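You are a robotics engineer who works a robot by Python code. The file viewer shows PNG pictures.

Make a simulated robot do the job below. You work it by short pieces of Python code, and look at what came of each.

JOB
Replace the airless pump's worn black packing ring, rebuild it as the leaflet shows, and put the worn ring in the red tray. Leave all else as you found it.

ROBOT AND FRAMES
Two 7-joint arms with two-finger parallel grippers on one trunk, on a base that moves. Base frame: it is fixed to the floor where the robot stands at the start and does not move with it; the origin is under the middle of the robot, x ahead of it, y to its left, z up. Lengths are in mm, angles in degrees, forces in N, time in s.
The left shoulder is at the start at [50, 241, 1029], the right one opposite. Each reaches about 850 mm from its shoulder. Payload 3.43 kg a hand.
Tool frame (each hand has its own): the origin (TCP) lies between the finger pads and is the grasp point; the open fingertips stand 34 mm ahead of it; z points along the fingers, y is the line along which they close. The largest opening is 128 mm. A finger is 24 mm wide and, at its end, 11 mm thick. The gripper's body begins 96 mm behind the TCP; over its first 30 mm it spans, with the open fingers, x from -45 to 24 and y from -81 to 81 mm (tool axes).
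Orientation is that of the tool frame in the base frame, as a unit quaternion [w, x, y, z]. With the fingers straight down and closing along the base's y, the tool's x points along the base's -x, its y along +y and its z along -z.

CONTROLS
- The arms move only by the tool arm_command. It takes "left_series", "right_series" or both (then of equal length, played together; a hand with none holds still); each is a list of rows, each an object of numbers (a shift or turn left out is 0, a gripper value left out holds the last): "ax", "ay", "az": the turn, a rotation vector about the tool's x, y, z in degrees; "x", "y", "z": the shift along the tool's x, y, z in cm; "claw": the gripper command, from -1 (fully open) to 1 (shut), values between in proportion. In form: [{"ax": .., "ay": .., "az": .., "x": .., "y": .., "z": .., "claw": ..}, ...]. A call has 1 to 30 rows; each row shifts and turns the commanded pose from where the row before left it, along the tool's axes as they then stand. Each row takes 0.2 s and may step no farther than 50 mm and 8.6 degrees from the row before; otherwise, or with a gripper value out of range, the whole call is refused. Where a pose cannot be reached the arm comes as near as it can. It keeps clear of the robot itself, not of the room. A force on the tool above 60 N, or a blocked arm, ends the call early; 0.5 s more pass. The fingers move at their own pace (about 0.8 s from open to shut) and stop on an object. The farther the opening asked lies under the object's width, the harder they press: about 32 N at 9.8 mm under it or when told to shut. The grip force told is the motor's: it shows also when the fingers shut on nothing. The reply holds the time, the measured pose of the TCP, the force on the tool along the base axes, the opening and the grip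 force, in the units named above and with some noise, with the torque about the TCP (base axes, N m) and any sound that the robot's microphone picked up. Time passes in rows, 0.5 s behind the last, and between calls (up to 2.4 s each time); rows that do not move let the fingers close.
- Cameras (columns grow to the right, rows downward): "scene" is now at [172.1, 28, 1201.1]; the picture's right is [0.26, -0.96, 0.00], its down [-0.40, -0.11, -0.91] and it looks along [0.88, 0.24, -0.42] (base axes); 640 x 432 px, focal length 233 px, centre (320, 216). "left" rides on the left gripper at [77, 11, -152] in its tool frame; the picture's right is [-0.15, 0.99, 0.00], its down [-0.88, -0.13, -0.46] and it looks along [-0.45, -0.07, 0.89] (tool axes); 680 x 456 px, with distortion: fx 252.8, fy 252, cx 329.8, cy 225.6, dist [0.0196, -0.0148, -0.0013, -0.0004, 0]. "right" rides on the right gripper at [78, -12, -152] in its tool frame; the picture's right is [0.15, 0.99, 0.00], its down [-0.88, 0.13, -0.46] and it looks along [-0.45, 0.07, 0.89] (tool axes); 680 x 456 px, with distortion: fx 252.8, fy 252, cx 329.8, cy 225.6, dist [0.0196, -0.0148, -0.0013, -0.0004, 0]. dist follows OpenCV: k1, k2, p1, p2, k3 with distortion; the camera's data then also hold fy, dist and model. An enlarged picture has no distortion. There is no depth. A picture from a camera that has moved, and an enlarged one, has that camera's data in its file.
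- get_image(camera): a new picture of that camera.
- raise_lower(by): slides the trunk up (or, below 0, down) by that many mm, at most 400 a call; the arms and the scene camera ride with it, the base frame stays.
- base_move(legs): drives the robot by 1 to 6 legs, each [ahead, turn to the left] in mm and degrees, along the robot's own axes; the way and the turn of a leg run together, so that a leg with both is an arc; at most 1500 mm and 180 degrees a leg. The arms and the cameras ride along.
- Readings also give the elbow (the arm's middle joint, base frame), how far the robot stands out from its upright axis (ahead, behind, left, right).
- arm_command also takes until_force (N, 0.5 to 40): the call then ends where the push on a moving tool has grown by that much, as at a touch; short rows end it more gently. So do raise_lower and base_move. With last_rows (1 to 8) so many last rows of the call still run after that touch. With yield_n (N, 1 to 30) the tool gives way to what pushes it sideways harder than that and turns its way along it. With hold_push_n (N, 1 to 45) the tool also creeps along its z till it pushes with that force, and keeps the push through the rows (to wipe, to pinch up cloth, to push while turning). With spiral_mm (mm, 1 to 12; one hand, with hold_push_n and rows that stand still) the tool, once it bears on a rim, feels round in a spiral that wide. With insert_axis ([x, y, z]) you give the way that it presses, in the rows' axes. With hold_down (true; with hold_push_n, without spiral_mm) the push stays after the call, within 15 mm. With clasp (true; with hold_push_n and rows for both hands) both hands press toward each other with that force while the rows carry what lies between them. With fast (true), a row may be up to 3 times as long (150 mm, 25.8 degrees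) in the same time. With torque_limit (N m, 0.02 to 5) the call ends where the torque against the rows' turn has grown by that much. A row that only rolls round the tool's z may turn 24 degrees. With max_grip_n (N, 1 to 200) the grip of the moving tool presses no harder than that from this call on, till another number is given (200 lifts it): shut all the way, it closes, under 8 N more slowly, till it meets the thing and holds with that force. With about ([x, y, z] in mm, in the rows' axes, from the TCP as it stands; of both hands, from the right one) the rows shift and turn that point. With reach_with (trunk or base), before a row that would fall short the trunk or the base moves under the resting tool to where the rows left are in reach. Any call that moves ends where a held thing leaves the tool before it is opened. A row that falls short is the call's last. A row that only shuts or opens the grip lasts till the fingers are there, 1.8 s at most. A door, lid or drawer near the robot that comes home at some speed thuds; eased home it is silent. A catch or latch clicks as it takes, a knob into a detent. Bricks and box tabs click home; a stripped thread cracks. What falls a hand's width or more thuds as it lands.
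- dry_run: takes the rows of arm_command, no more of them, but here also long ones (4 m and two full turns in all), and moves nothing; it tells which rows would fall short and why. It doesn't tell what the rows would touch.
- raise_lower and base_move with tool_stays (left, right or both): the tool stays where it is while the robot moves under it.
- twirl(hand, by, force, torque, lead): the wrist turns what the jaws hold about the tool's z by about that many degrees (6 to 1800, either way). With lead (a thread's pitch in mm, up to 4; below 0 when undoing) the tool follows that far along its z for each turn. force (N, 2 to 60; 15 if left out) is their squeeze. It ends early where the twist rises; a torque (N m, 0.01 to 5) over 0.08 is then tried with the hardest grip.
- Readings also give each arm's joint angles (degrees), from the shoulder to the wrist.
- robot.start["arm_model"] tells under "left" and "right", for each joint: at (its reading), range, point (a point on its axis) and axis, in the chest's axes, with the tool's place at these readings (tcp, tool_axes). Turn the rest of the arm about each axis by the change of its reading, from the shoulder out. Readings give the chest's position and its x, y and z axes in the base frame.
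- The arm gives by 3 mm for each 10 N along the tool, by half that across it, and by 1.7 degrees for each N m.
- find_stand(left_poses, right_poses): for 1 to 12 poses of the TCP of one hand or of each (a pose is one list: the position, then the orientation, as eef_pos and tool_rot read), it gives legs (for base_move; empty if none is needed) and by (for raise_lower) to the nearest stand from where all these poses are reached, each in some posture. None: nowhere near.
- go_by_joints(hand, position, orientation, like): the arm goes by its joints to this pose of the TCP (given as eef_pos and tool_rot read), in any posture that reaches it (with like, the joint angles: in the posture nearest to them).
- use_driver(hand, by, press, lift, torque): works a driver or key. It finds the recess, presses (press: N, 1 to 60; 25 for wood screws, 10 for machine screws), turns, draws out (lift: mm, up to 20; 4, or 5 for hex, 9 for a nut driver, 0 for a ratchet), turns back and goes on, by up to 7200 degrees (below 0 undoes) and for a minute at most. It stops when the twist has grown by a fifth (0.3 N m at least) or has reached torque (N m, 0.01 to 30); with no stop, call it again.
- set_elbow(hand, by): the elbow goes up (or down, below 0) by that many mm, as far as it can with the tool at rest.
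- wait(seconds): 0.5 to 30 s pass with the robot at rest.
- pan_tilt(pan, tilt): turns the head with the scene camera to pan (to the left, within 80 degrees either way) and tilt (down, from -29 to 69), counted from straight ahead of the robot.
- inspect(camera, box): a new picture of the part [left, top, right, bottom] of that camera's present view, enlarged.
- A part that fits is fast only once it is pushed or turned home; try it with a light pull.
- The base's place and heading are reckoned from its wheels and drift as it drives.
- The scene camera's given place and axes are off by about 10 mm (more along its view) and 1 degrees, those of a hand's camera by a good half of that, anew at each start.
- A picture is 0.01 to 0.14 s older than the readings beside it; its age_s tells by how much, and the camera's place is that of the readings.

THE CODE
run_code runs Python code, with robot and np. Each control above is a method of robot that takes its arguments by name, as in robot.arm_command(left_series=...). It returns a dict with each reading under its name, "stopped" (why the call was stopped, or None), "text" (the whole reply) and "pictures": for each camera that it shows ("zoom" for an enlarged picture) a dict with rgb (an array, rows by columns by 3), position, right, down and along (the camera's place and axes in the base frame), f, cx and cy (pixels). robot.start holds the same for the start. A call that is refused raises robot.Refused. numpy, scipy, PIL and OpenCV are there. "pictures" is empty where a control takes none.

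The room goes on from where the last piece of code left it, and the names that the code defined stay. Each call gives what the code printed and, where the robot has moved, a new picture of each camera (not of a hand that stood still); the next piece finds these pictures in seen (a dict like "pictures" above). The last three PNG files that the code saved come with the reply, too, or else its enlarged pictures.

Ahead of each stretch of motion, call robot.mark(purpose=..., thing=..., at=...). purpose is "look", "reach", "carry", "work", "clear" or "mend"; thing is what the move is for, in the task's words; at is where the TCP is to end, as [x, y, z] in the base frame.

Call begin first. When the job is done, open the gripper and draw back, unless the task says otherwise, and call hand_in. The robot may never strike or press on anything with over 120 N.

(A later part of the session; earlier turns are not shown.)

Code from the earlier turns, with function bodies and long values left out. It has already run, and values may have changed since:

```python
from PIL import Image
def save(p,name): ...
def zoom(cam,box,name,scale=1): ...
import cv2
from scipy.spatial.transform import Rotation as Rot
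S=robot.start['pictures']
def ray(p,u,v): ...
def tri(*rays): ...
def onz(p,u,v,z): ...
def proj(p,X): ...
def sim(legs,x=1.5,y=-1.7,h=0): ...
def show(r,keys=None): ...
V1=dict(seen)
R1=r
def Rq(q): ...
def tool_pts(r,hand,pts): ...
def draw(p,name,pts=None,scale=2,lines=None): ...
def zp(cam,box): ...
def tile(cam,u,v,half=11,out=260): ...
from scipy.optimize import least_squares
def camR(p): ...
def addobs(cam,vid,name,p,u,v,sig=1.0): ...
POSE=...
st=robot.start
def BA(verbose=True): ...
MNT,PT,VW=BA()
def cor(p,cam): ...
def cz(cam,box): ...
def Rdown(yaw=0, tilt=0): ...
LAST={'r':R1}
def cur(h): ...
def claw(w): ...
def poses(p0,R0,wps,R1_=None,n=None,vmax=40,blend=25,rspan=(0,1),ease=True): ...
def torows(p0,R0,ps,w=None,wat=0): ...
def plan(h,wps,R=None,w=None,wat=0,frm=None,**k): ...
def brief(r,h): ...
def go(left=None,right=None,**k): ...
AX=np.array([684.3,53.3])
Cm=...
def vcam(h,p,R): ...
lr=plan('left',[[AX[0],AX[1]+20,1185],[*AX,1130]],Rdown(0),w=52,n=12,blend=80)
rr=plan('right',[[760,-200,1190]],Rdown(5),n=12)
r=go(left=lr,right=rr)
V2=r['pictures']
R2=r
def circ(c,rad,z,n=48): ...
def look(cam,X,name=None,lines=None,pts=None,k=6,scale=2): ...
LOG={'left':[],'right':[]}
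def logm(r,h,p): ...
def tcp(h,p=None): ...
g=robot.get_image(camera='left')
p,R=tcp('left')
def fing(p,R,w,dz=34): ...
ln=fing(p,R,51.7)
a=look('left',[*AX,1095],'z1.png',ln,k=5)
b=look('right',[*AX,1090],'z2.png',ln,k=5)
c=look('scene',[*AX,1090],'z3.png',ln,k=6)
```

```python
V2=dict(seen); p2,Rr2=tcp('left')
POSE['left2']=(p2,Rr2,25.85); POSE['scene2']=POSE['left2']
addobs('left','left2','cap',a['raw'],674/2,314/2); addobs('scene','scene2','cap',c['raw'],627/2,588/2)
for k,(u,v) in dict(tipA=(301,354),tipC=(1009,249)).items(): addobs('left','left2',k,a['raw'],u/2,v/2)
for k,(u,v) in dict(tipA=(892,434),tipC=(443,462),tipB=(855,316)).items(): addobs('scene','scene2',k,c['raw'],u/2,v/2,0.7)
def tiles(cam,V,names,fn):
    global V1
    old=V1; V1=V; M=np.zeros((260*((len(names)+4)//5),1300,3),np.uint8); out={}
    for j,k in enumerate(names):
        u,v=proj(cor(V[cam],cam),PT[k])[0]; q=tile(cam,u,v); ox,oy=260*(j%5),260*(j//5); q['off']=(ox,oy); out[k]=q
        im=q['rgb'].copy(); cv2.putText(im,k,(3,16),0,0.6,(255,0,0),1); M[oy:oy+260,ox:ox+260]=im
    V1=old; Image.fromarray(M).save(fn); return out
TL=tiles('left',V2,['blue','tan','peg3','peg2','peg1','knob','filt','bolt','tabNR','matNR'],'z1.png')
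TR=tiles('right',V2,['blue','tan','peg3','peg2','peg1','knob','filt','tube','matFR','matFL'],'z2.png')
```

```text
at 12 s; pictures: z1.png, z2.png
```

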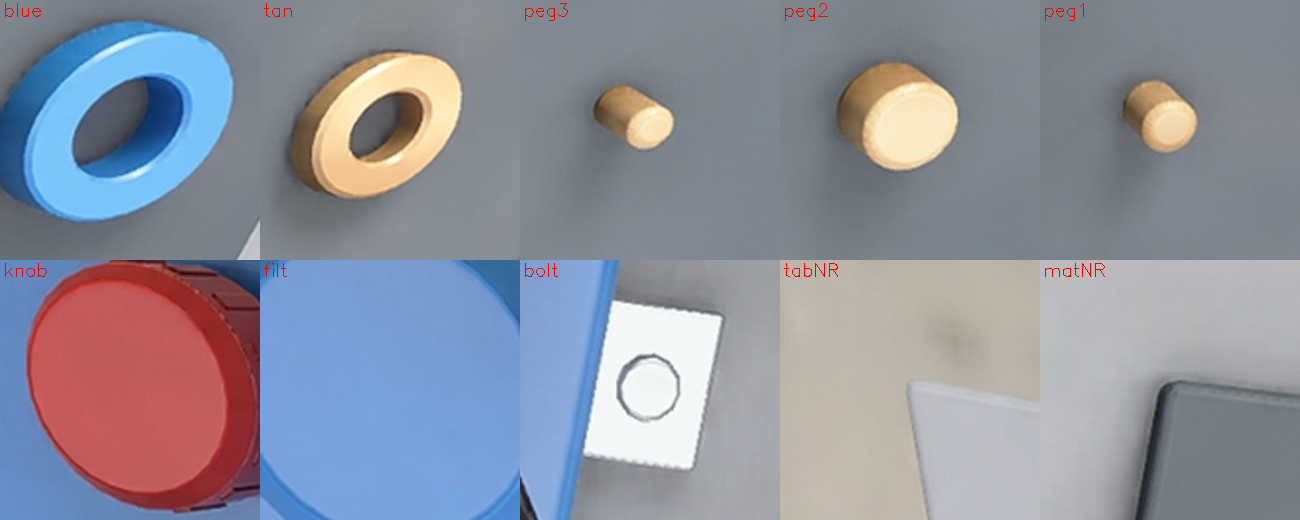

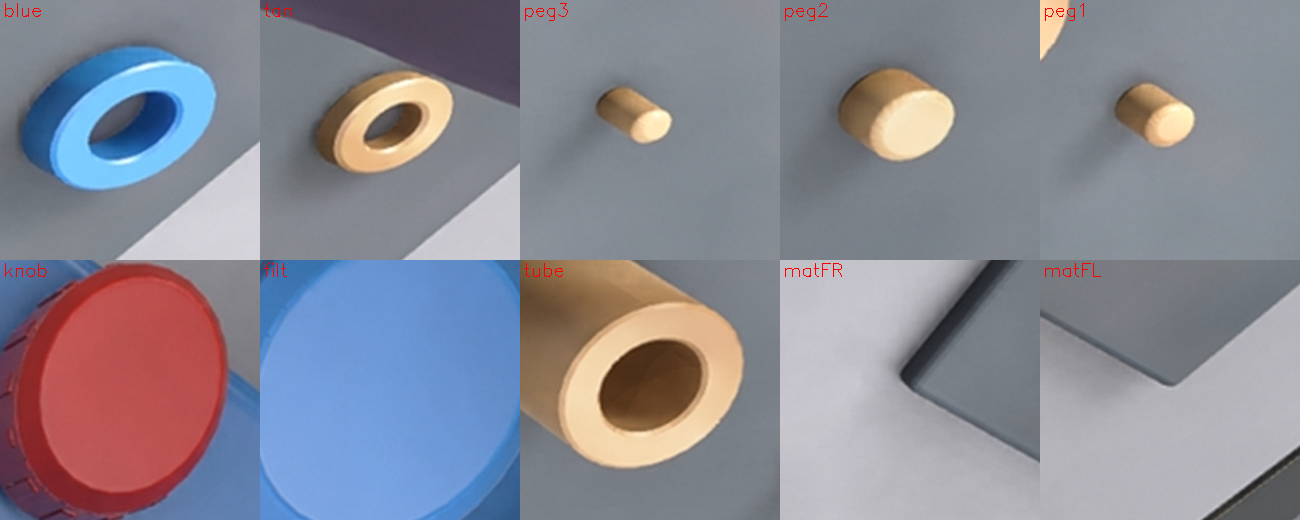

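```python
for cam,TT,d in (('left',TL,dict(blue=(131,126),tan=(391,127),peg3=(654,128),peg2=(912,128),peg1=(1171,129),knob=(128,388),bolt=(649,390),tabNR=(907,383),matNR=(1167,385))),('right',TR,dict(blue=(134,126),tan=(394,126),peg3=(653,126),peg2=(915,126),peg1=(1172,126),knob=(131,385),tube=(653,386),matFR=(912,388),matFL=(1174,387)))):
    for k,(u,v) in d.items(): q=TT[k]; addobs(cam,cam+'2',k,q,u-q['off'][0],v-q['off'][1],2.0 if k[:3] in('mat','tab') else 1.0)
MNT,PT,VW=BA()
print({k:v.round(2) for k,v in VW.items()})
```

```text
cost 29.192240729505933 125 g [-0.39  0.96 -0.68]
scene [-4.66  7.22 12.19  1.11 -0.28 -0.29] [0.73 1.3  1.6  0.17 0.12 0.1 ]
left [-4.29  6.21  7.05  0.54  0.53  0.37] [0.35 0.77 1.41 0.14 0.09 0.08]
right [ 1.2  -3.01 -0.05  0.04  0.3  -0.09] [0.41 0.78 1.42 0.14 0.1  0.08]
blue [815.2 501.5 815.9] [1.3 1.2 2. ]
bolt [702.5 107.4 808. ] [1.1 0.6 2.1]
cap [ 685.2   53.5 1058.3] [0.6 0.3 1.5]
filt [657.  -37.3 935.8] [0.8 0.5 1.7]
knob [ 595.6 -107.5  870.6] [0.9 0.6 1.7]
lfBL [1018.8  499.3  812.1] [1.6 1.3 2.1]
lfBR [900.5 116.  812.2] [1.2 0.7 2.1]
matFL [935.7 510.5 807.7] [1.7 1.7 2.1]
matFR [829.5 105.9 807.7] [1.2 0.8 2. ]
matNL [719.8 567.1 807.7] [1.4 1.5 2.1]
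matNR [613.6 162.3 807.7] [1.1 0.7 2. ]
peg1 [813.9 220.8 819.5] [1.1 0.7 1.8]
peg2 [831.1 286.4 819.3] [1.2 0.8 1.9]
peg3 [848.3 352.2 819. ] [1.2 0.9 1.9]
slv [ 685.1   53.3 1005.7] [0.7 0.4 1.6]
tabNL [719.9 632.5 799.5] [1.5 1.8 2.3]
tabNR [ 453.5 -225.4  799.5] [1.3 1.6 2.4]
tan [747.6 519.  813.1] [1.3 1.2 2.1]
tube [796.6 155.3 843.6] [1.  0.6 1.8]
[('scene2', 'tipB', array([ 0.1, -2.8]))]
{'left1': array([ 0.14,  0.14,  0.16, -0.01,  0.03, -0.01]), 'left2': array([0.12, 0.22, 0.06, 0.02, 0.01, 0.01]), 'right1': array([ 0.01, -0.39, -0.38,  0.02,  0.02, -0.03]), 'right2': array([-0.08,  0.04, -0.02, -0.01, -0.01,  0.01]), 'scene1': array([ 0.09, -0.  ,  0.13,  0.01,  0.  ,  0.01]), 'scene2': array([ 0.  ,  0.09,  0.01, -0.01,  0.  ,  0.  ])}
at 12 s; pictures: none, as the robot has not moved
```

```python
AX=np.array([685.2,53.4])
def cur(h): return tcp(h)
def brief(r,h):
    pc=robot.get_image(camera=h)['pictures'][h]; logm(r,h,pc); p,R=tcp(h,pc)
    e=np.degrees((R*Rdown().inv()).as_rotvec())
    print(h,'t',r['t'],'pos',p.round(1),r[h+'_eef_pos'],'rot',e.round(1),'F',r[h+'_wrist_force'],'T',r[h+'_ft_torque'],'w',r[h+'_grip_width'],'g',r[h+'_grasp_force'],'stop',r['stopped'])
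    known=('t:','left_','right_','trunk','robot x','stands','chest','head','left joints allow','right joints allow')
    ex=[l for l in r['text'].split('\n') if not l.startswith(known)]
    if ex: print('   ',ex)
robot.mark(purpose='reach',thing='yellow cap',at=[685,53,1072])
rows=plan('left',[[*AX,1072]],Rdown(0),w=40,n=5)+[dict(claw=1.0)]
r=go(left=rows); print(r['text'])
p,R=tcp('left')
ln=[circ(AX,12,1056.3),circ(AX,12,1034.5),circ(AX,24.3,1005.7)]
a=look('left',[*AX,1045],'z1.png',ln,k=5); c=look('scene',[*AX,1045],'z3.png',ln,k=6)
```

```text
left t 14.1 pos [ 686.1   54.1 1071.2] [687.0, 53.3, 1071.9] rot [-0.1 -0.1  0.2] F [-0.2, -0.4, -0.6] T [-0.01, 0.0, 0.03] w 22.9 g 32.4 stop None
t: 14.1
left_eef_pos: [687.0, 53.3, 1071.9]
left_tool_rot: [0.001, -0.002, 1.0, -0.001]
left_wrist_force: [-0.2, -0.4, -0.6]
left_ft_torque: [-0.01, 0.0, 0.03]
left_grip_width: 22.9
left_grasp_force: 32.4
left_joint angles: [122.0, 6.2, -110.9, 91.8, 122.5, -74.4, 80.9]
left_elbow: [623.9, 337.2, 1378.7]
right_eef_pos: [758.3, -198.5, 1189.0]
right_tool_rot: [0.002, -0.041, 0.999, 0.0]
right_wrist_force: [-0.1, 0.0, 0.4]
right_ft_torque: [-0.02, -0.02, 0.01]
right_grip_width: 127.7
right_grasp_force: 0.0
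right_joint angles: [121.8, 40.8, -101.9, 78.2, -68.3, 103.7, -152.7]
right_elbow: [501.2, -339.0, 1344.3]
left joints allow a turn about the tool's z of: [260.0, -110.0]
trunk travel left (down, up): [-390.0, 11.0]
robot x, y, heading: [284.0, 112.9, -5.6]
stands out: [551.0, 280.0, 315.0, 496.0]
chest position: [282.2, 115.1, 1219.3]
chest axes: [[0.9952, -0.0977, 0.0], [0.0977, 0.9952, 0.0], [0.0, 0.0, 1.0]]
head pan, tilt: [0.1, 52.1]
at 14 s; pictures: scene, left, z1.png, z3.png
```

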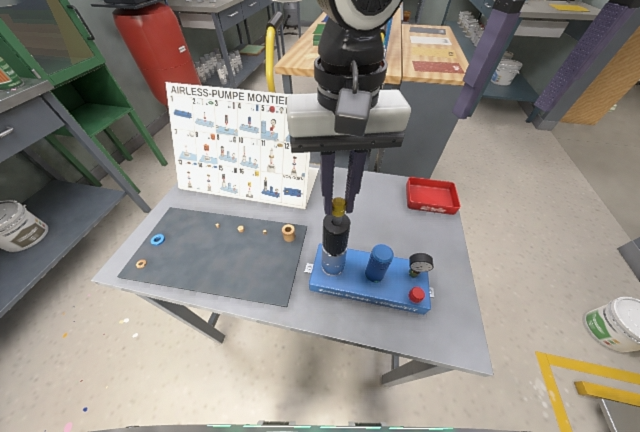

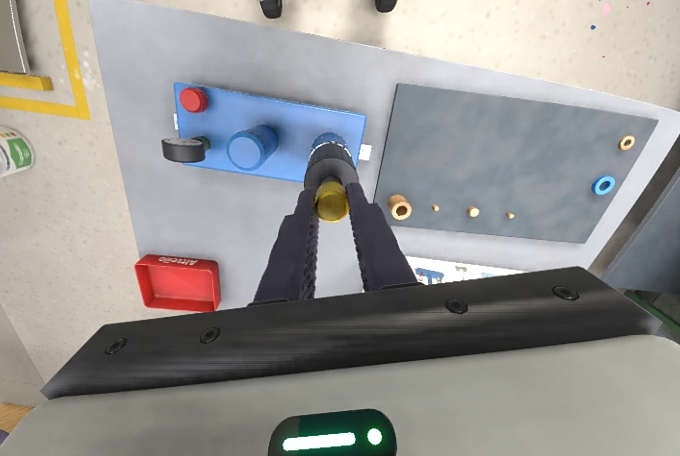

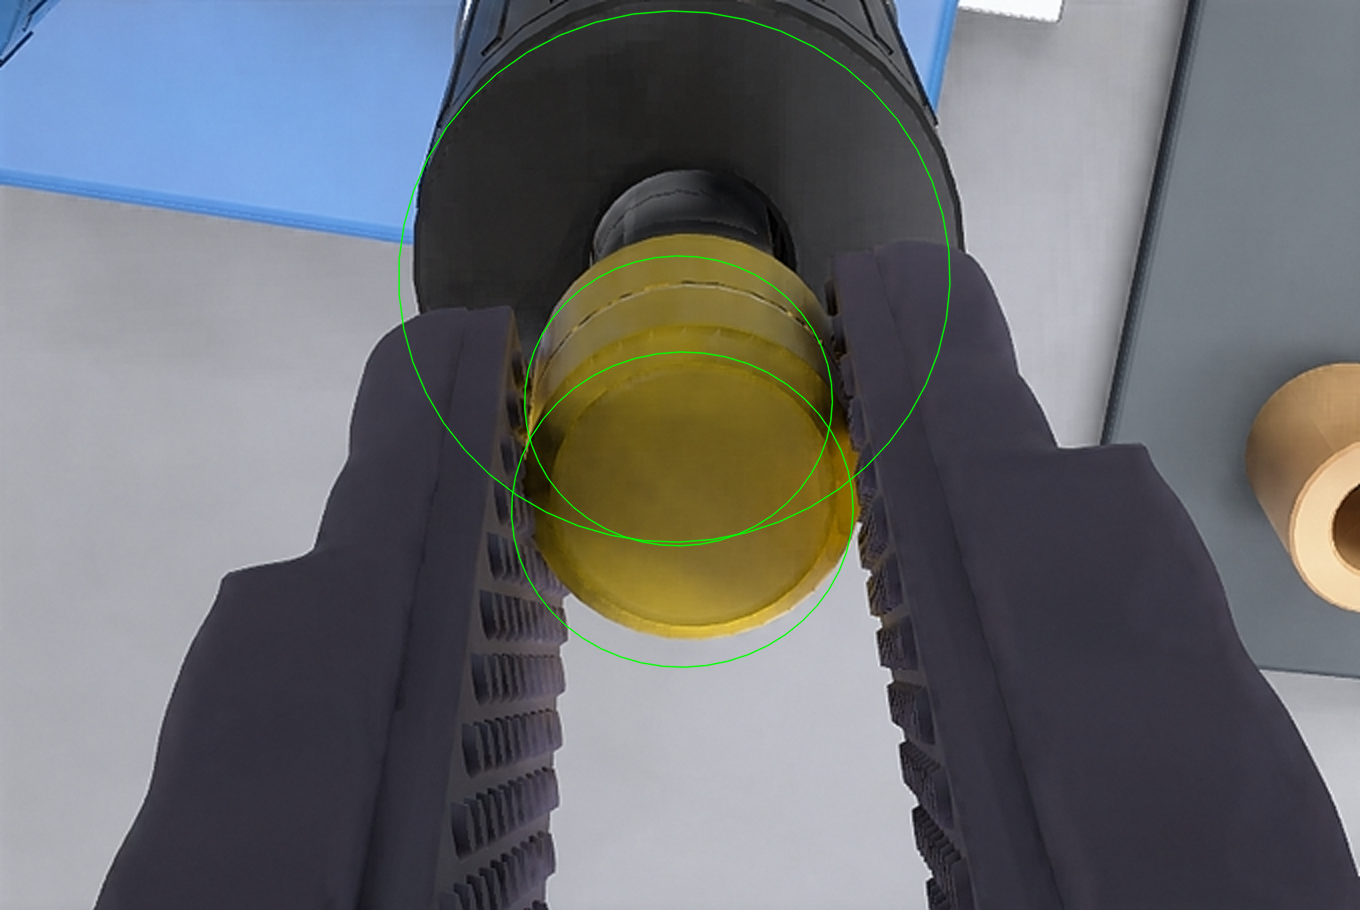

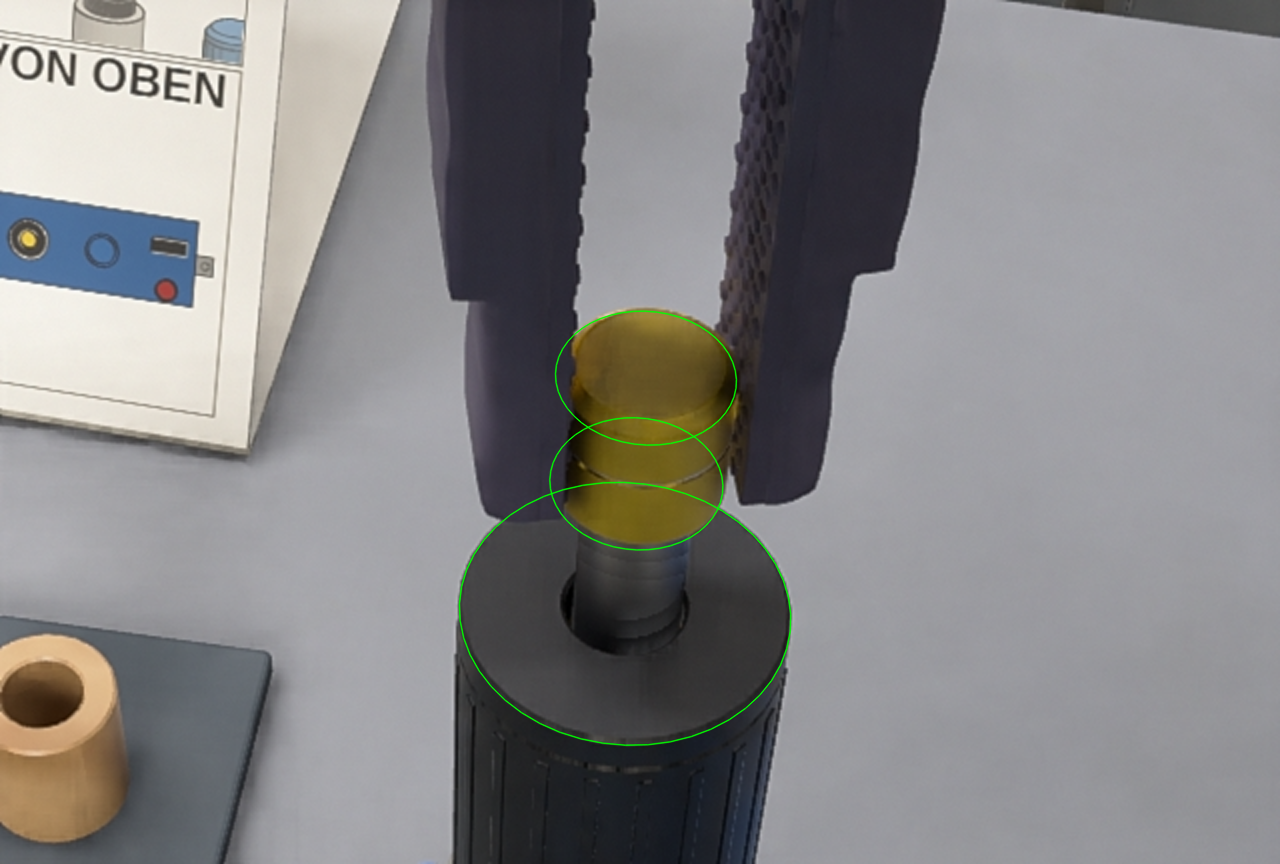

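```python
V3=dict(seen)
for i in range(3):
    pc=robot.get_image(camera='left')['pictures']['left']; print(pc['position'],pc['along'],pc['age_s'])
print(V3['left']['position'],a['raw']['position'],[l[0].round(1).tolist() for l in LOG['left']])
TL=tiles('left',V3,['blue','tan','peg3','peg2','peg1','knob','tube','bolt','matFR','matNR'],'z1.png')
```

```text
[ 608.1   66.7 1223.1] [ 0.4516 -0.0667 -0.8897] 0.043
[ 608.1   66.7 1223.1] [ 0.4516 -0.0667 -0.8897] 0.043
[ 608.1   66.7 1223.1] [ 0.4516 -0.0667 -0.8897] 0.043
[ 608.1   66.7 1223.1] [ 608.1   66.7 1223.1] [[77.0, 12.0, -150.8], [77.8, 12.4, -152.4], [77.8, 12.7, -153.3], [78.5, 13.4, -151.4]]
at 14 s; pictures: z1.png
```

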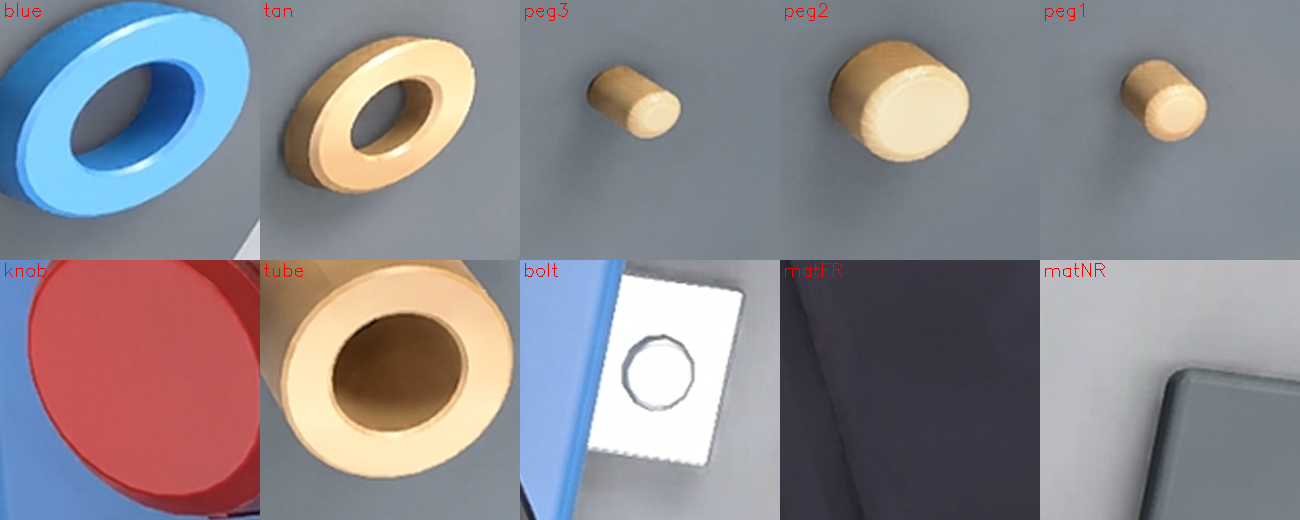

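```python
robot.mark(purpose='work',thing='yellow cap',at=[686,53,1096])
r=go(left=[dict(z=-0.4)]*6,until_force=30)
c=look('scene',[*AX,1045],'z3.png',[circ(AX,8,1034.5),circ(AX,24.3,1005.7)],k=6)
b=look('right',[*AX,1045],'z2.png',[circ(AX,8,1034.5),circ(AX,24.3,1005.7)],k=5)
```

```text
left t 15.8 pos [ 687.4   53.1 1096.2] [687.8, 52.9, 1096.0] rot [-0.1 -0.1  0.2] F [0.7, -0.5, -2.6] T [-0.01, 0.03, -0.02] w 22.9 g 31.7 stop None
at 16 s; pictures: scene, left, z3.png, z2.png
```

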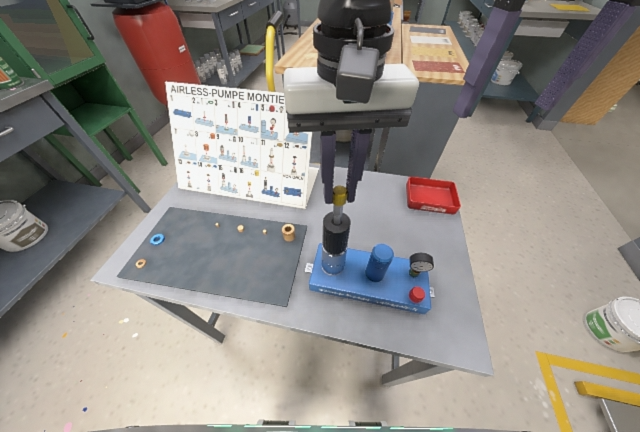

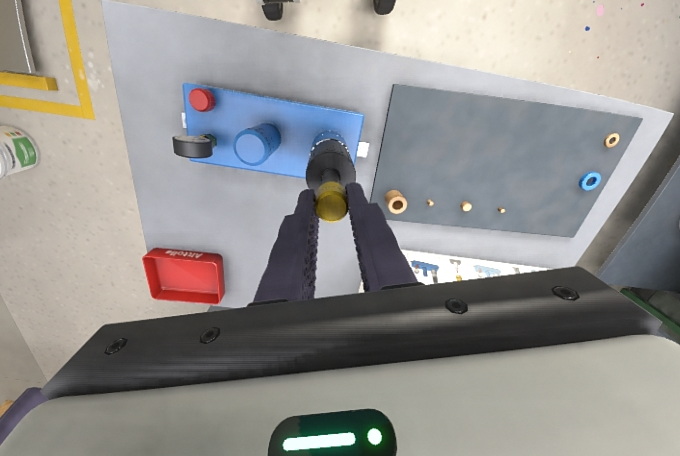

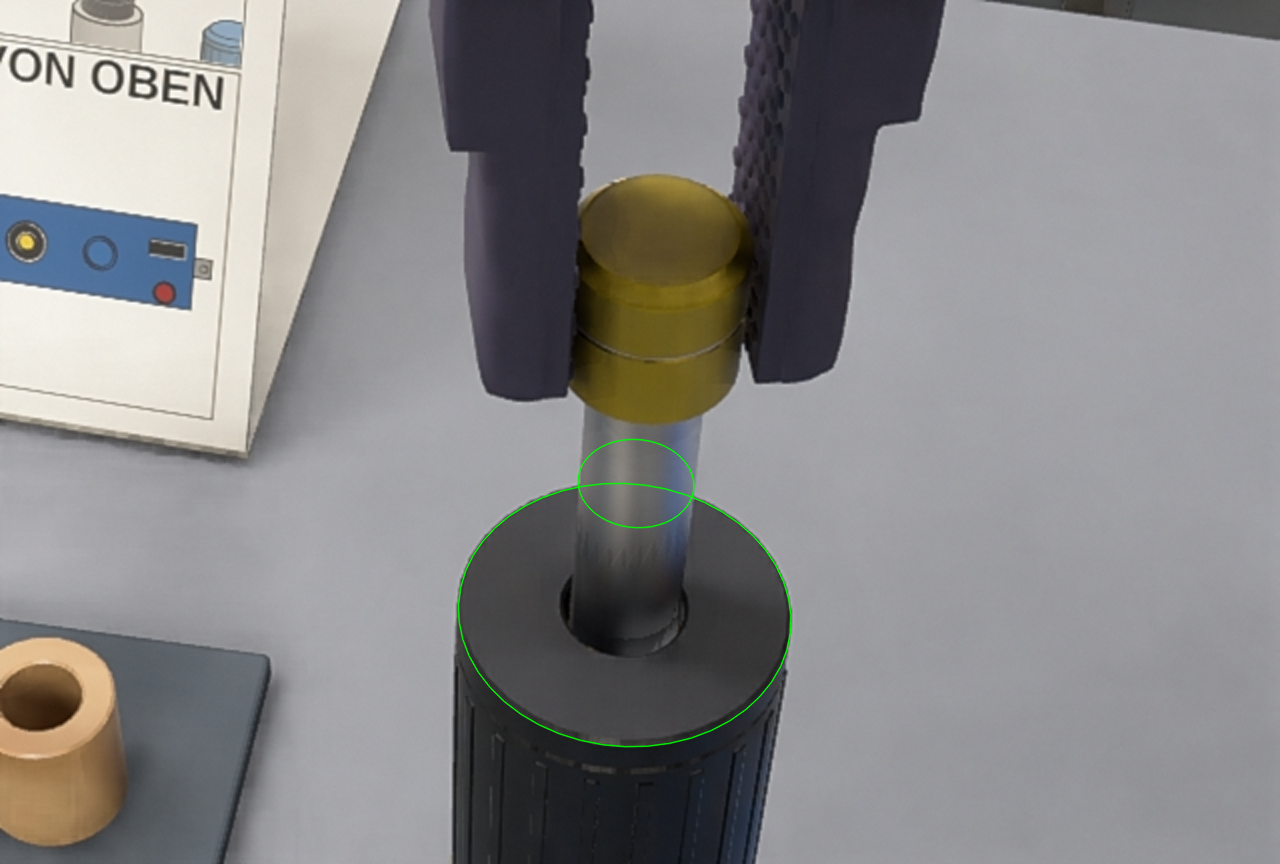

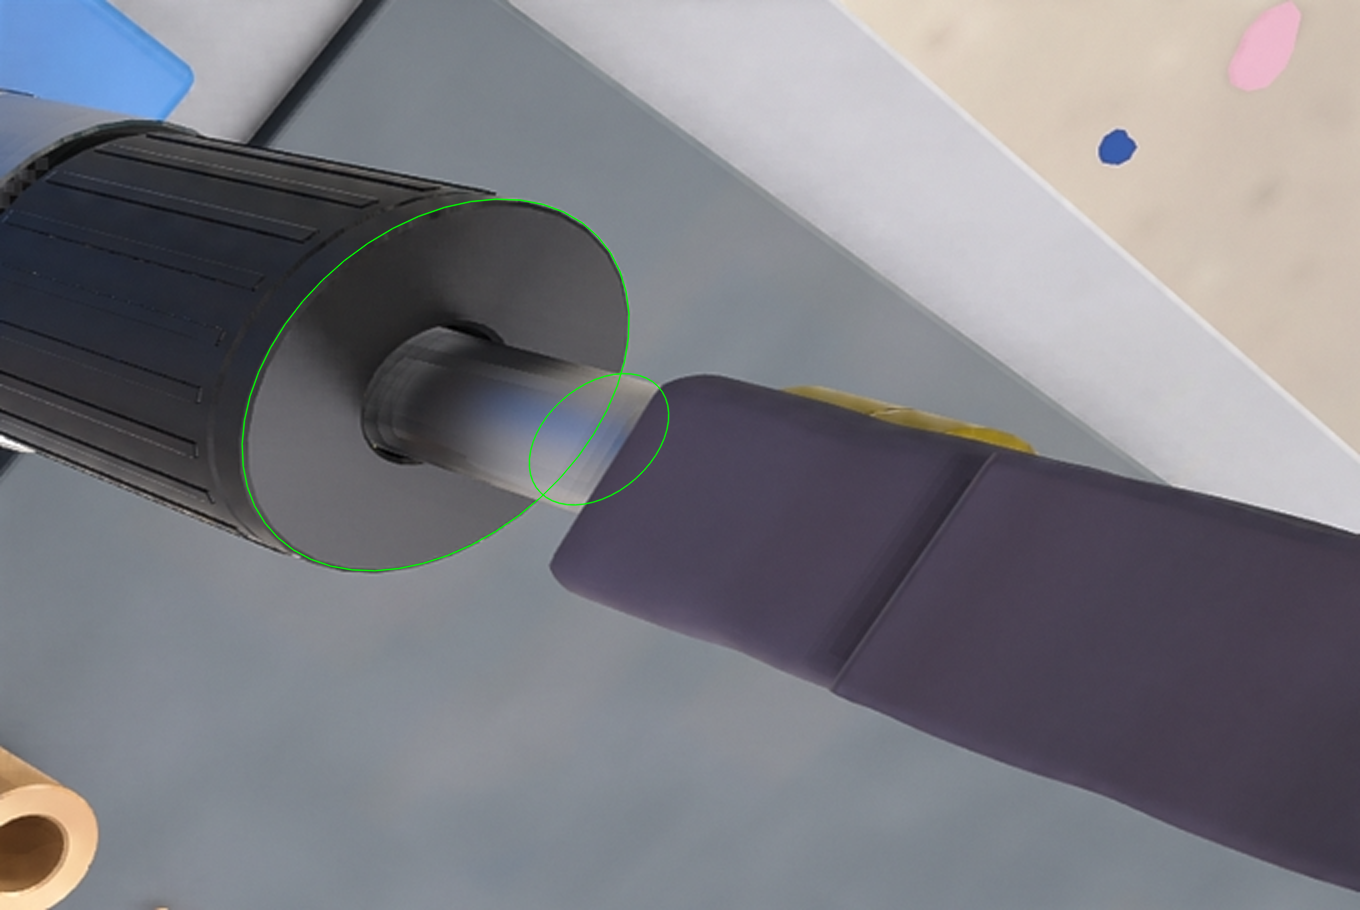

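```python
AM=robot.start['arm_model']
def fk(h,q,r=None):
    m=AM[h]; R=Rot.identity(); t=np.zeros(3); pts=[]
    for i in range(7):
        pt=np.array(m['point'][i]); ax=np.array(m['axis'][i]); ax=ax/np.linalg.norm(ax)
        pts.append(R.apply(pt)+t)
        Ri=Rot.from_rotvec(ax*np.radians(q[i]-m['at'][i])); t=R.apply(pt-Ri.apply(pt))+t; R=R*Ri
    r=r or LAST['r']; C=Rot.from_matrix(np.array(r['chest axes']).T); c=np.array(r['chest position'])
    return C.apply(R.apply(m['tcp'])+t)+c, C*R*Rot.from_matrix(np.array(m['tool_axes']).T), C.apply(np.array(pts))+c
def ik(h,p,R,q0):
    lo,hi=np.array(AM[h]['range']).T
    def f(q):
        a,b,_=fk(h,q); return np.r_[a-p,np.degrees((b*R.inv()).as_rotvec())*4,(q-q0)*0.02]
    s=least_squares(f,np.clip(q0,lo+.1,hi-.1),bounds=(lo,hi)); return s.x,np.linalg.norm(s.fun[:6])
r=LAST['r']; print(fk('right',r['right_joint angles'])[0],r['right_eef_pos'])
p0,R0=tcp('right')
for al in (35,45,55,65):
    Rt=Rdown(al,88); d=Rt.apply([0,0,1]); G=np.r_[AX,1042]-d*26; pre=G-d*60
    ps=poses(p0,R0,[pre+[0,-40,30],pre],Rt,blend=60)
    q=np.array(r['right_joint angles'],float); em=0; qs=[]
    for p,R in ps: q,e=ik('right',p,R,q); em=max(em,e); qs.append(q)
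    q,e=ik('right',G,Rt,q)
    print(al,len(ps),em.round(1),q.round(),np.min(qs,0).round(),np.max(qs,0).round(),fk('right',q)[2][[3,5]].round().tolist())
    print(robot.dry_run(right_series=torows(p0,R0,ps+[(G,Rt)]))['text'])
sc=cor(robot.get_image(camera='scene')['pictures']['scene'],'scene'); rc=cor(robot.get_image(camera='right')['pictures']['right'],'right'); lc=cor(robot.get_image(camera='left')['pictures']['left'],'left')
print('gauge top',tri(ray(sc,422,257),ray(lc,190,147),ray(rc,393,88)))
```

```text
[ 758.35376056 -198.94475114 1188.81344953] [758.5, -198.4, 1188.9]
35 17 66.0 [ -12.   32.  -27.  142. -164.   26. -172.] [ -28.   41. -101.   81. -164.    8. -172.] [ 123.   85.  -14.  144.  -69.  102. -120.] [[256.0, -283.0, 953.0], [477.0, -106.0, 1054.0]]
right hand would fall short: row 9, 10, 11, 12, 13, 14, 15, 16, 17, 18 (row 9: joint 4 at its end (1 is at the shoulder); short by 7.0 mm and 2.0 degrees; another posture of the arm reaches the last pose; with reach_with the robot looks for a place from which the rows are in reach)
45 17 36.1 [  -1.   47.  -34.  139. -160.   16. -162.] [ -20.   42. -101.   81. -162.    5. -158.] [ 122.   89.  -15.  144.  -69.  102. -129.] [[300.0, -350.0, 999.0], [500.0, -132.0, 1051.0]]
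right hand would fall short: row 10, 11, 12, 13, 14, 15, 16, 17, 18 (row 10: joint 4 at its end (1 is at the shoulder); short by 11.0 mm and 3.0 degrees; another posture of the arm reaches the last pose; with reach_with the robot looks for a place from which the rows are in reach)
55 18 5.6 [  21.   61.  -52.  133. -147.    1. -162.] [  -4.   42. -111.   81. -147.  -11. -170.] [ 122.   91.  -22.  144.  -68.  102. -149.] [[352.0, -399.0, 1069.0], [535.0, -161.0, 1051.0]]
right hand would fall short: row 13, 14, 15 (row 13: joint 4 at its end (1 is at the shoulder); short by 17.0 mm and 6.0 degrees; another posture of the arm reaches the last pose; with reach_with the robot looks for a place from which the rows are in reach)
65 18 24.8 [  80.   64. -114.  125. -124.  -22. -172.] [  19.   42. -147.   81. -159.  -31. -172.] [ 135.   85.   -6.  142.  -68.  102. -125.] [[430.0, -413.0, 1182.0], [574.0, -184.0, 1051.0]]
right hand would fall short: row 11, 12, 13, 14, 15, 16, 17, 18, 19 (row 11: joint 7 at its end (1 is at the shoulder); short by 14.0 mm and 6.0 degrees; another posture of the arm reaches the last pose; with reach_with the robot looks for a place from which the rows are in reach)
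gauge top (array([ 649. , -122.5,  908.4]), [4.0, 2.7, 3.2])
at 16 s; pictures: scene
```

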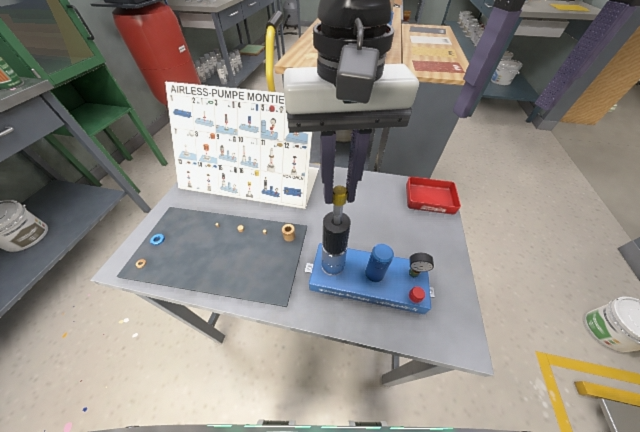

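```python
def wristpath(p0,R0,p1,R1,n,L=236,bulge=(0,0,0)):
    w0=p0-R0.apply([0,0,L]); w1=p1-R1.apply([0,0,L]); rv=(R0.inv()*R1).as_rotvec()
    w=np.ones(n); w[0]=w[-1]=.35; w[1]=w[-2]=.75; t=np.cumsum(w)/w.sum(); out=[]
    for u in t:
        R=R0*Rot.from_rotvec(rv*u); out.append((w0+(w1-w0)*u+R.apply([0,0,L])+4*u*(1-u)*np.array(bulge),R))
    return out
for al in (70,80,90):
    Rt=Rdown(al,88)*Rot.from_euler('z',180,degrees=True); d=Rt.apply([0,0,1]); G=np.r_[AX,1042]-d*26; pre=G-d*50
    ps=wristpath(p0,R0,pre,Rt,18)
    q=np.array(r['right_joint angles'],float); em=0; qs=[]
    for p,R in ps: q,e=ik('right',p,R,q); em=max(em,e); qs.append(q)
    q,e=ik('right',G,Rt,q)
    print(al,np.degrees((R0.inv()*Rt).magnitude()).round(),em.round(1),q.round(),np.min(qs,0).round(),np.max(qs,0).round(),fk('right',q)[2][[3,5]].round().tolist())
    print([ (p+R.apply([0,0,34])).round().tolist() for p,R in ps[::2]])
    print(robot.dry_run(right_series=torows(p0,R0,ps+[(G,Rt)]))['text'])
```

```text
70 134.0 0.0 [  62.   65.  -92.  121.   17.   22. -135.] [  64.   42. -106.   80.  -66.   30. -150.] [ 121.   74.  -95.  122.   14.  103. -104.] [[414.0, -413.0, 1147.0], [596.0, -193.0, 1051.0]]
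[[749.0, -191.0, 1148.0], [703.0, -152.0, 1114.0], [662.0, -105.0, 1087.0], [634.0, -60.0, 1071.0], [620.0, -21.0, 1063.0], [618.0, 9.0, 1060.0], [628.0, 25.0, 1058.0], [646.0, 28.0, 1054.0], [667.0, 17.0, 1046.0]]
every row is in reach
80 128.0 0.0 [  71.   61.  -99.  111.    8.   35. -123.] [  73.   42. -106.   80.  -67.   43. -150.] [ 121.   67. -101.  112.    6.  104. -108.] [[443.0, -404.0, 1160.0], [640.0, -204.0, 1051.0]]
[[749.0, -192.0, 1148.0], [706.0, -158.0, 1114.0], [666.0, -116.0, 1086.0], [638.0, -75.0, 1069.0], [623.0, -38.0, 1060.0], [621.0, -8.0, 1056.0], [631.0, 11.0, 1054.0], [650.0, 19.0, 1051.0], [673.0, 14.0, 1045.0]]
every row is in reach
90 122.0 0.0 [  75.   55. -102.  101.    3.   49. -117.] [  76.   42. -105.   79.  -67.   57. -150.] [ 121.   60. -102.  102.    2.  104. -112.] [[472.0, -388.0, 1164.0], [685.0, -208.0, 1051.0]]
[[750.0, -193.0, 1148.0], [710.0, -163.0, 1114.0], [672.0, -126.0, 1085.0], [644.0, -88.0, 1067.0], [629.0, -53.0, 1057.0], [626.0, -23.0, 1052.0], [635.0, -1.0, 1051.0], [655.0, 11.0, 1049.0], [680.0, 12.0, 1045.0]]
every row is in reach
at 16 s; pictures: scene
```

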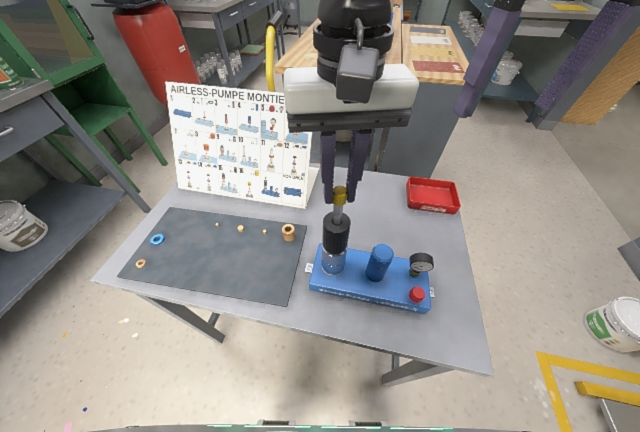

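```python
Rside=Rdown(88,88)*Rot.from_euler('z',180,degrees=True); dS=Rside.apply([0,0,1]); GS=np.r_[AX,1043]-dS*24; pre=GS-dS*50
p0,R0=tcp('right')
ps=poses(p0,R0,[[700,-120,1075],pre],Rside,n=18,blend=70)
print([ (p+R.apply([0,0,34])).round().tolist() for p,R in ps[::2]])
rows=torows(p0,R0,ps,w=44)
print(max(np.linalg.norm([x['ax'],x['ay'],x['az']]) for x in rows))
dr=robot.dry_run(right_series=rows)['text']; print(dr)
if dr.startswith('every'):
    robot.mark(purpose='reach',thing='piston rod',at=GS.round().tolist())
    r=go(right=rows); print(r['right_joint angles'],r['left_eef_pos'],r['left_wrist_force'])
    p,R=tcp('right')
    ln=[circ(AX,8,1043),circ(AX,12,1058.5),circ(AX,24.3,1005.7)]+fing(p,R,r['right_grip_width'])
    c=look('scene',[AX[0],30,1045],'z3.png',ln,k=5); b=look('right',[*AX,1040],'z2.png',ln,k=4)
```

```text
[[756.0, -196.0, 1152.0], [742.0, -177.0, 1133.0], [726.0, -155.0, 1111.0], [712.0, -132.0, 1091.0], [700.0, -107.0, 1074.0], [691.0, -79.0, 1061.0], [686.0, -48.0, 1053.0], [684.0, -17.0, 1048.0], [684.0, 9.0, 1045.0]]
7.68570475806693
every row is in reach
right t 20.1 pos [ 680.9  -22.8 1045.6] [680.6, -22.2, 1045.8] rot [ 68.7  67.5 -71.8] F [0.0, -0.8, 0.5] T [-0.02, -0.02, 0.03] w 44.2 g 0.1 stop None
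[73.8, 61.7, -99.6, 100.6, 1.4, 54.3, -115.2] [687.8, 52.8, 1096.0] [-0.1, 0.4, -1.7]
at 20 s; pictures: scene, right, z3.png, z2.png
```

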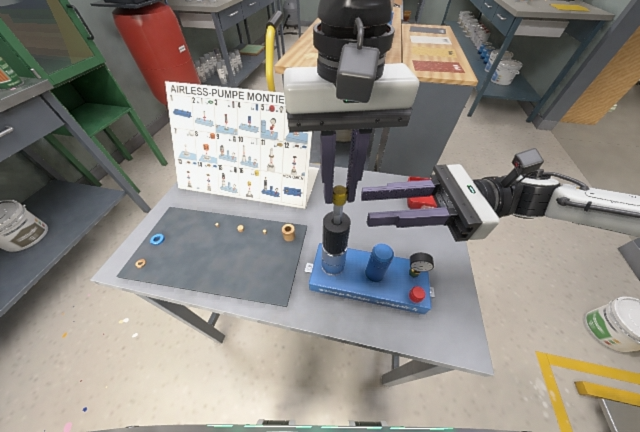

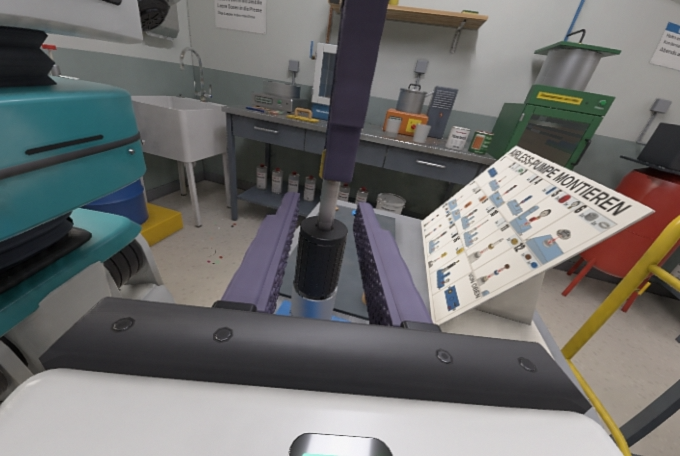

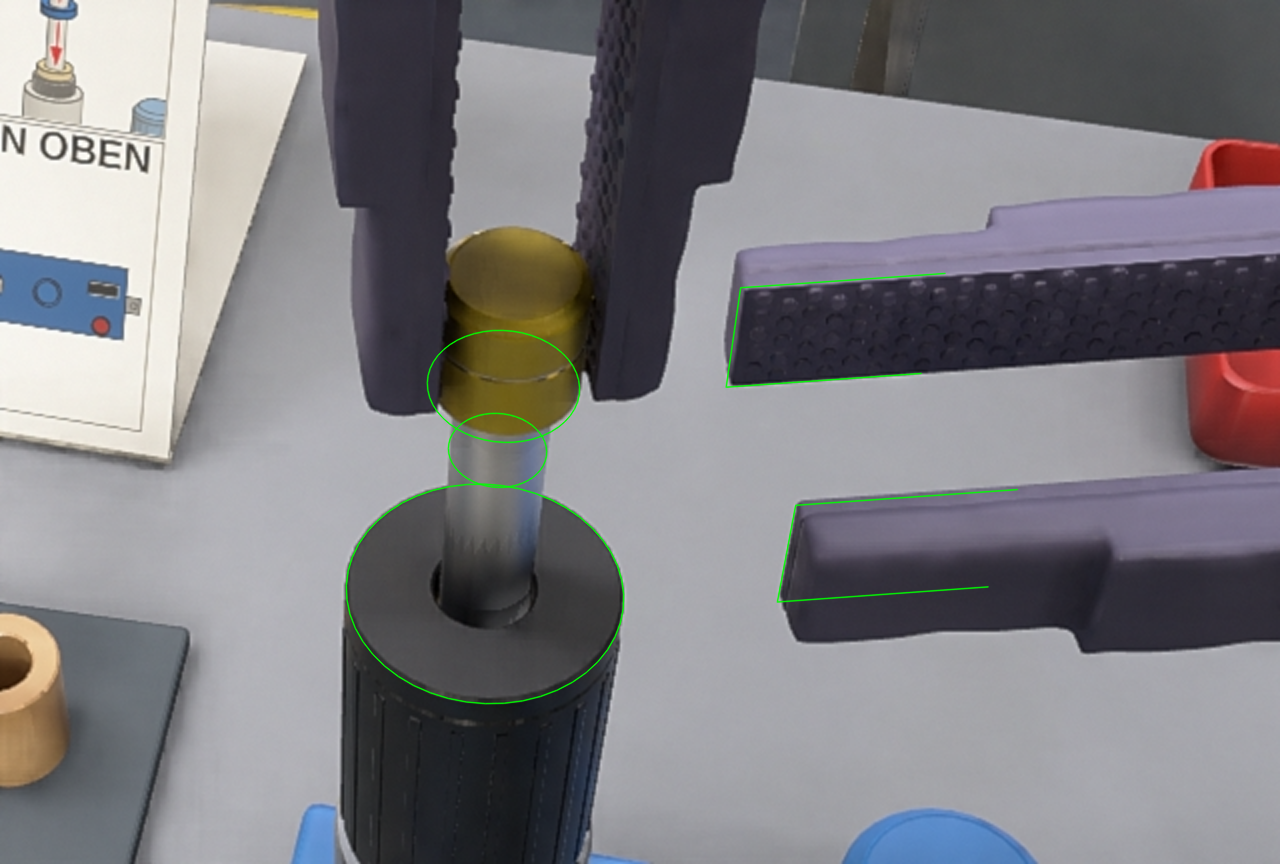

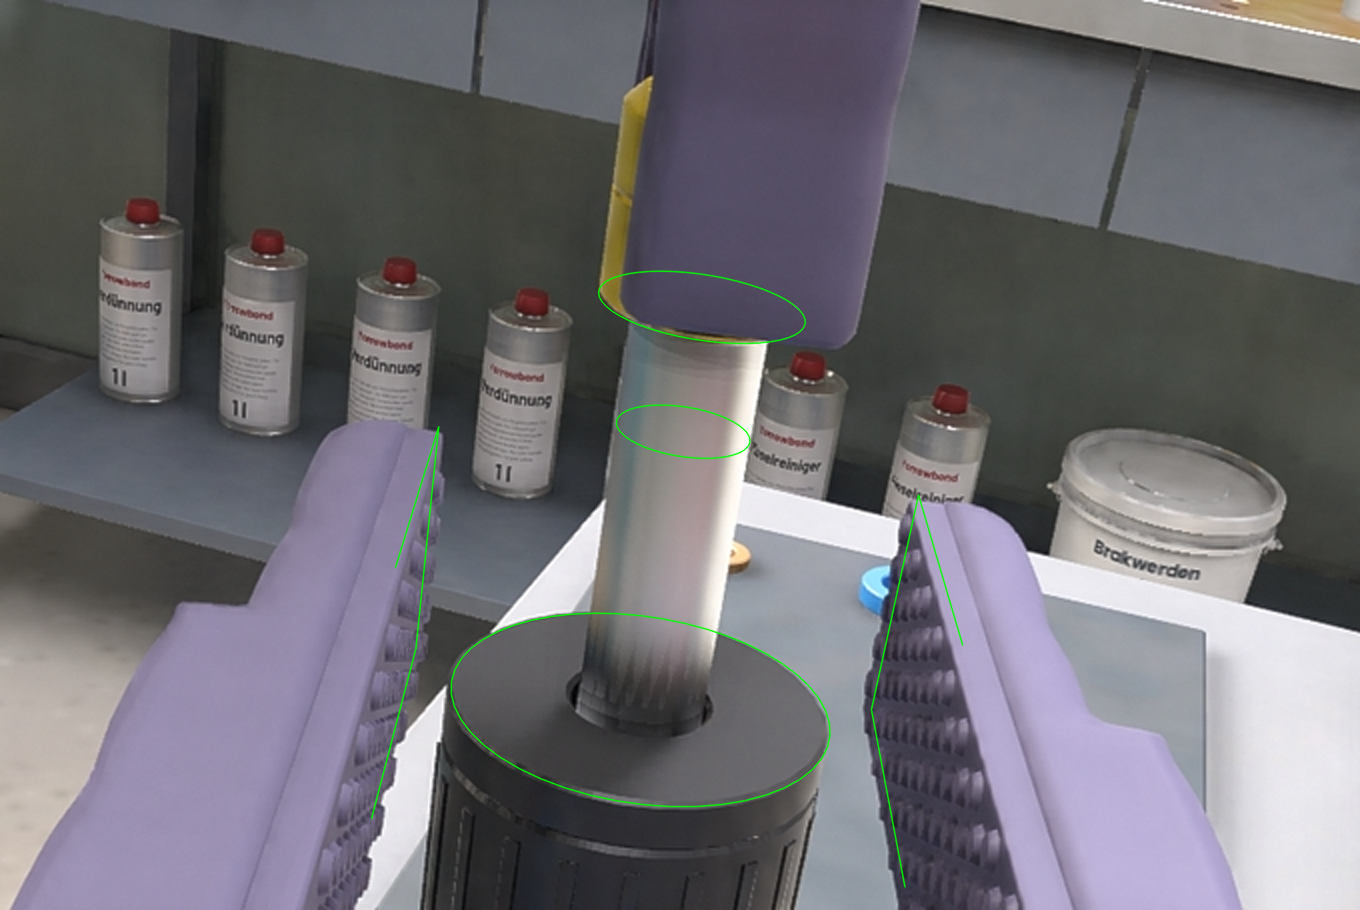

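```python
p,R=tcp('right'); print(np.degrees((R*Rside.inv()).as_rotvec()).round(2), GS)
tgt=np.r_[AX,1043.0]-dS*24+[-0.6,-1.0,0]
robot.mark(purpose='reach',thing='piston rod',at=tgt.round().tolist())
r=go(right=plan('right',[tgt],None,w=30,n=5))
p,R=tcp('right'); print('rod in tool frame',R.inv().apply(np.r_[AX,1043]-p).round(1))
ln=[circ(AX,8,1043),circ(AX,12,1058.5),circ(AX,24.3,1005.7)]+fing(p,R,r['right_grip_width'])
c=look('scene',[AX[0],40,1045],'z3.png',ln,k=6); b=look('right',[*AX,1040],'z2.png',ln,k=4)
```

```text
[-0.    0.58  0.42] [ 684.36292232   29.4292314  1043.83758792]
right t 21.5 pos [ 685.1   29.8 1045.1] [686.1, 29.2, 1045.2] rot [ 68.7  67.5 -71.8] F [0.7, 0.3, -0.2] T [-0.01, -0.01, -0.01] w 30.1 g 0.0 stop None
rod in tool frame [-1.3 -0.6 23.7]
at 21 s; pictures: scene, right, z3.png, z2.png
```

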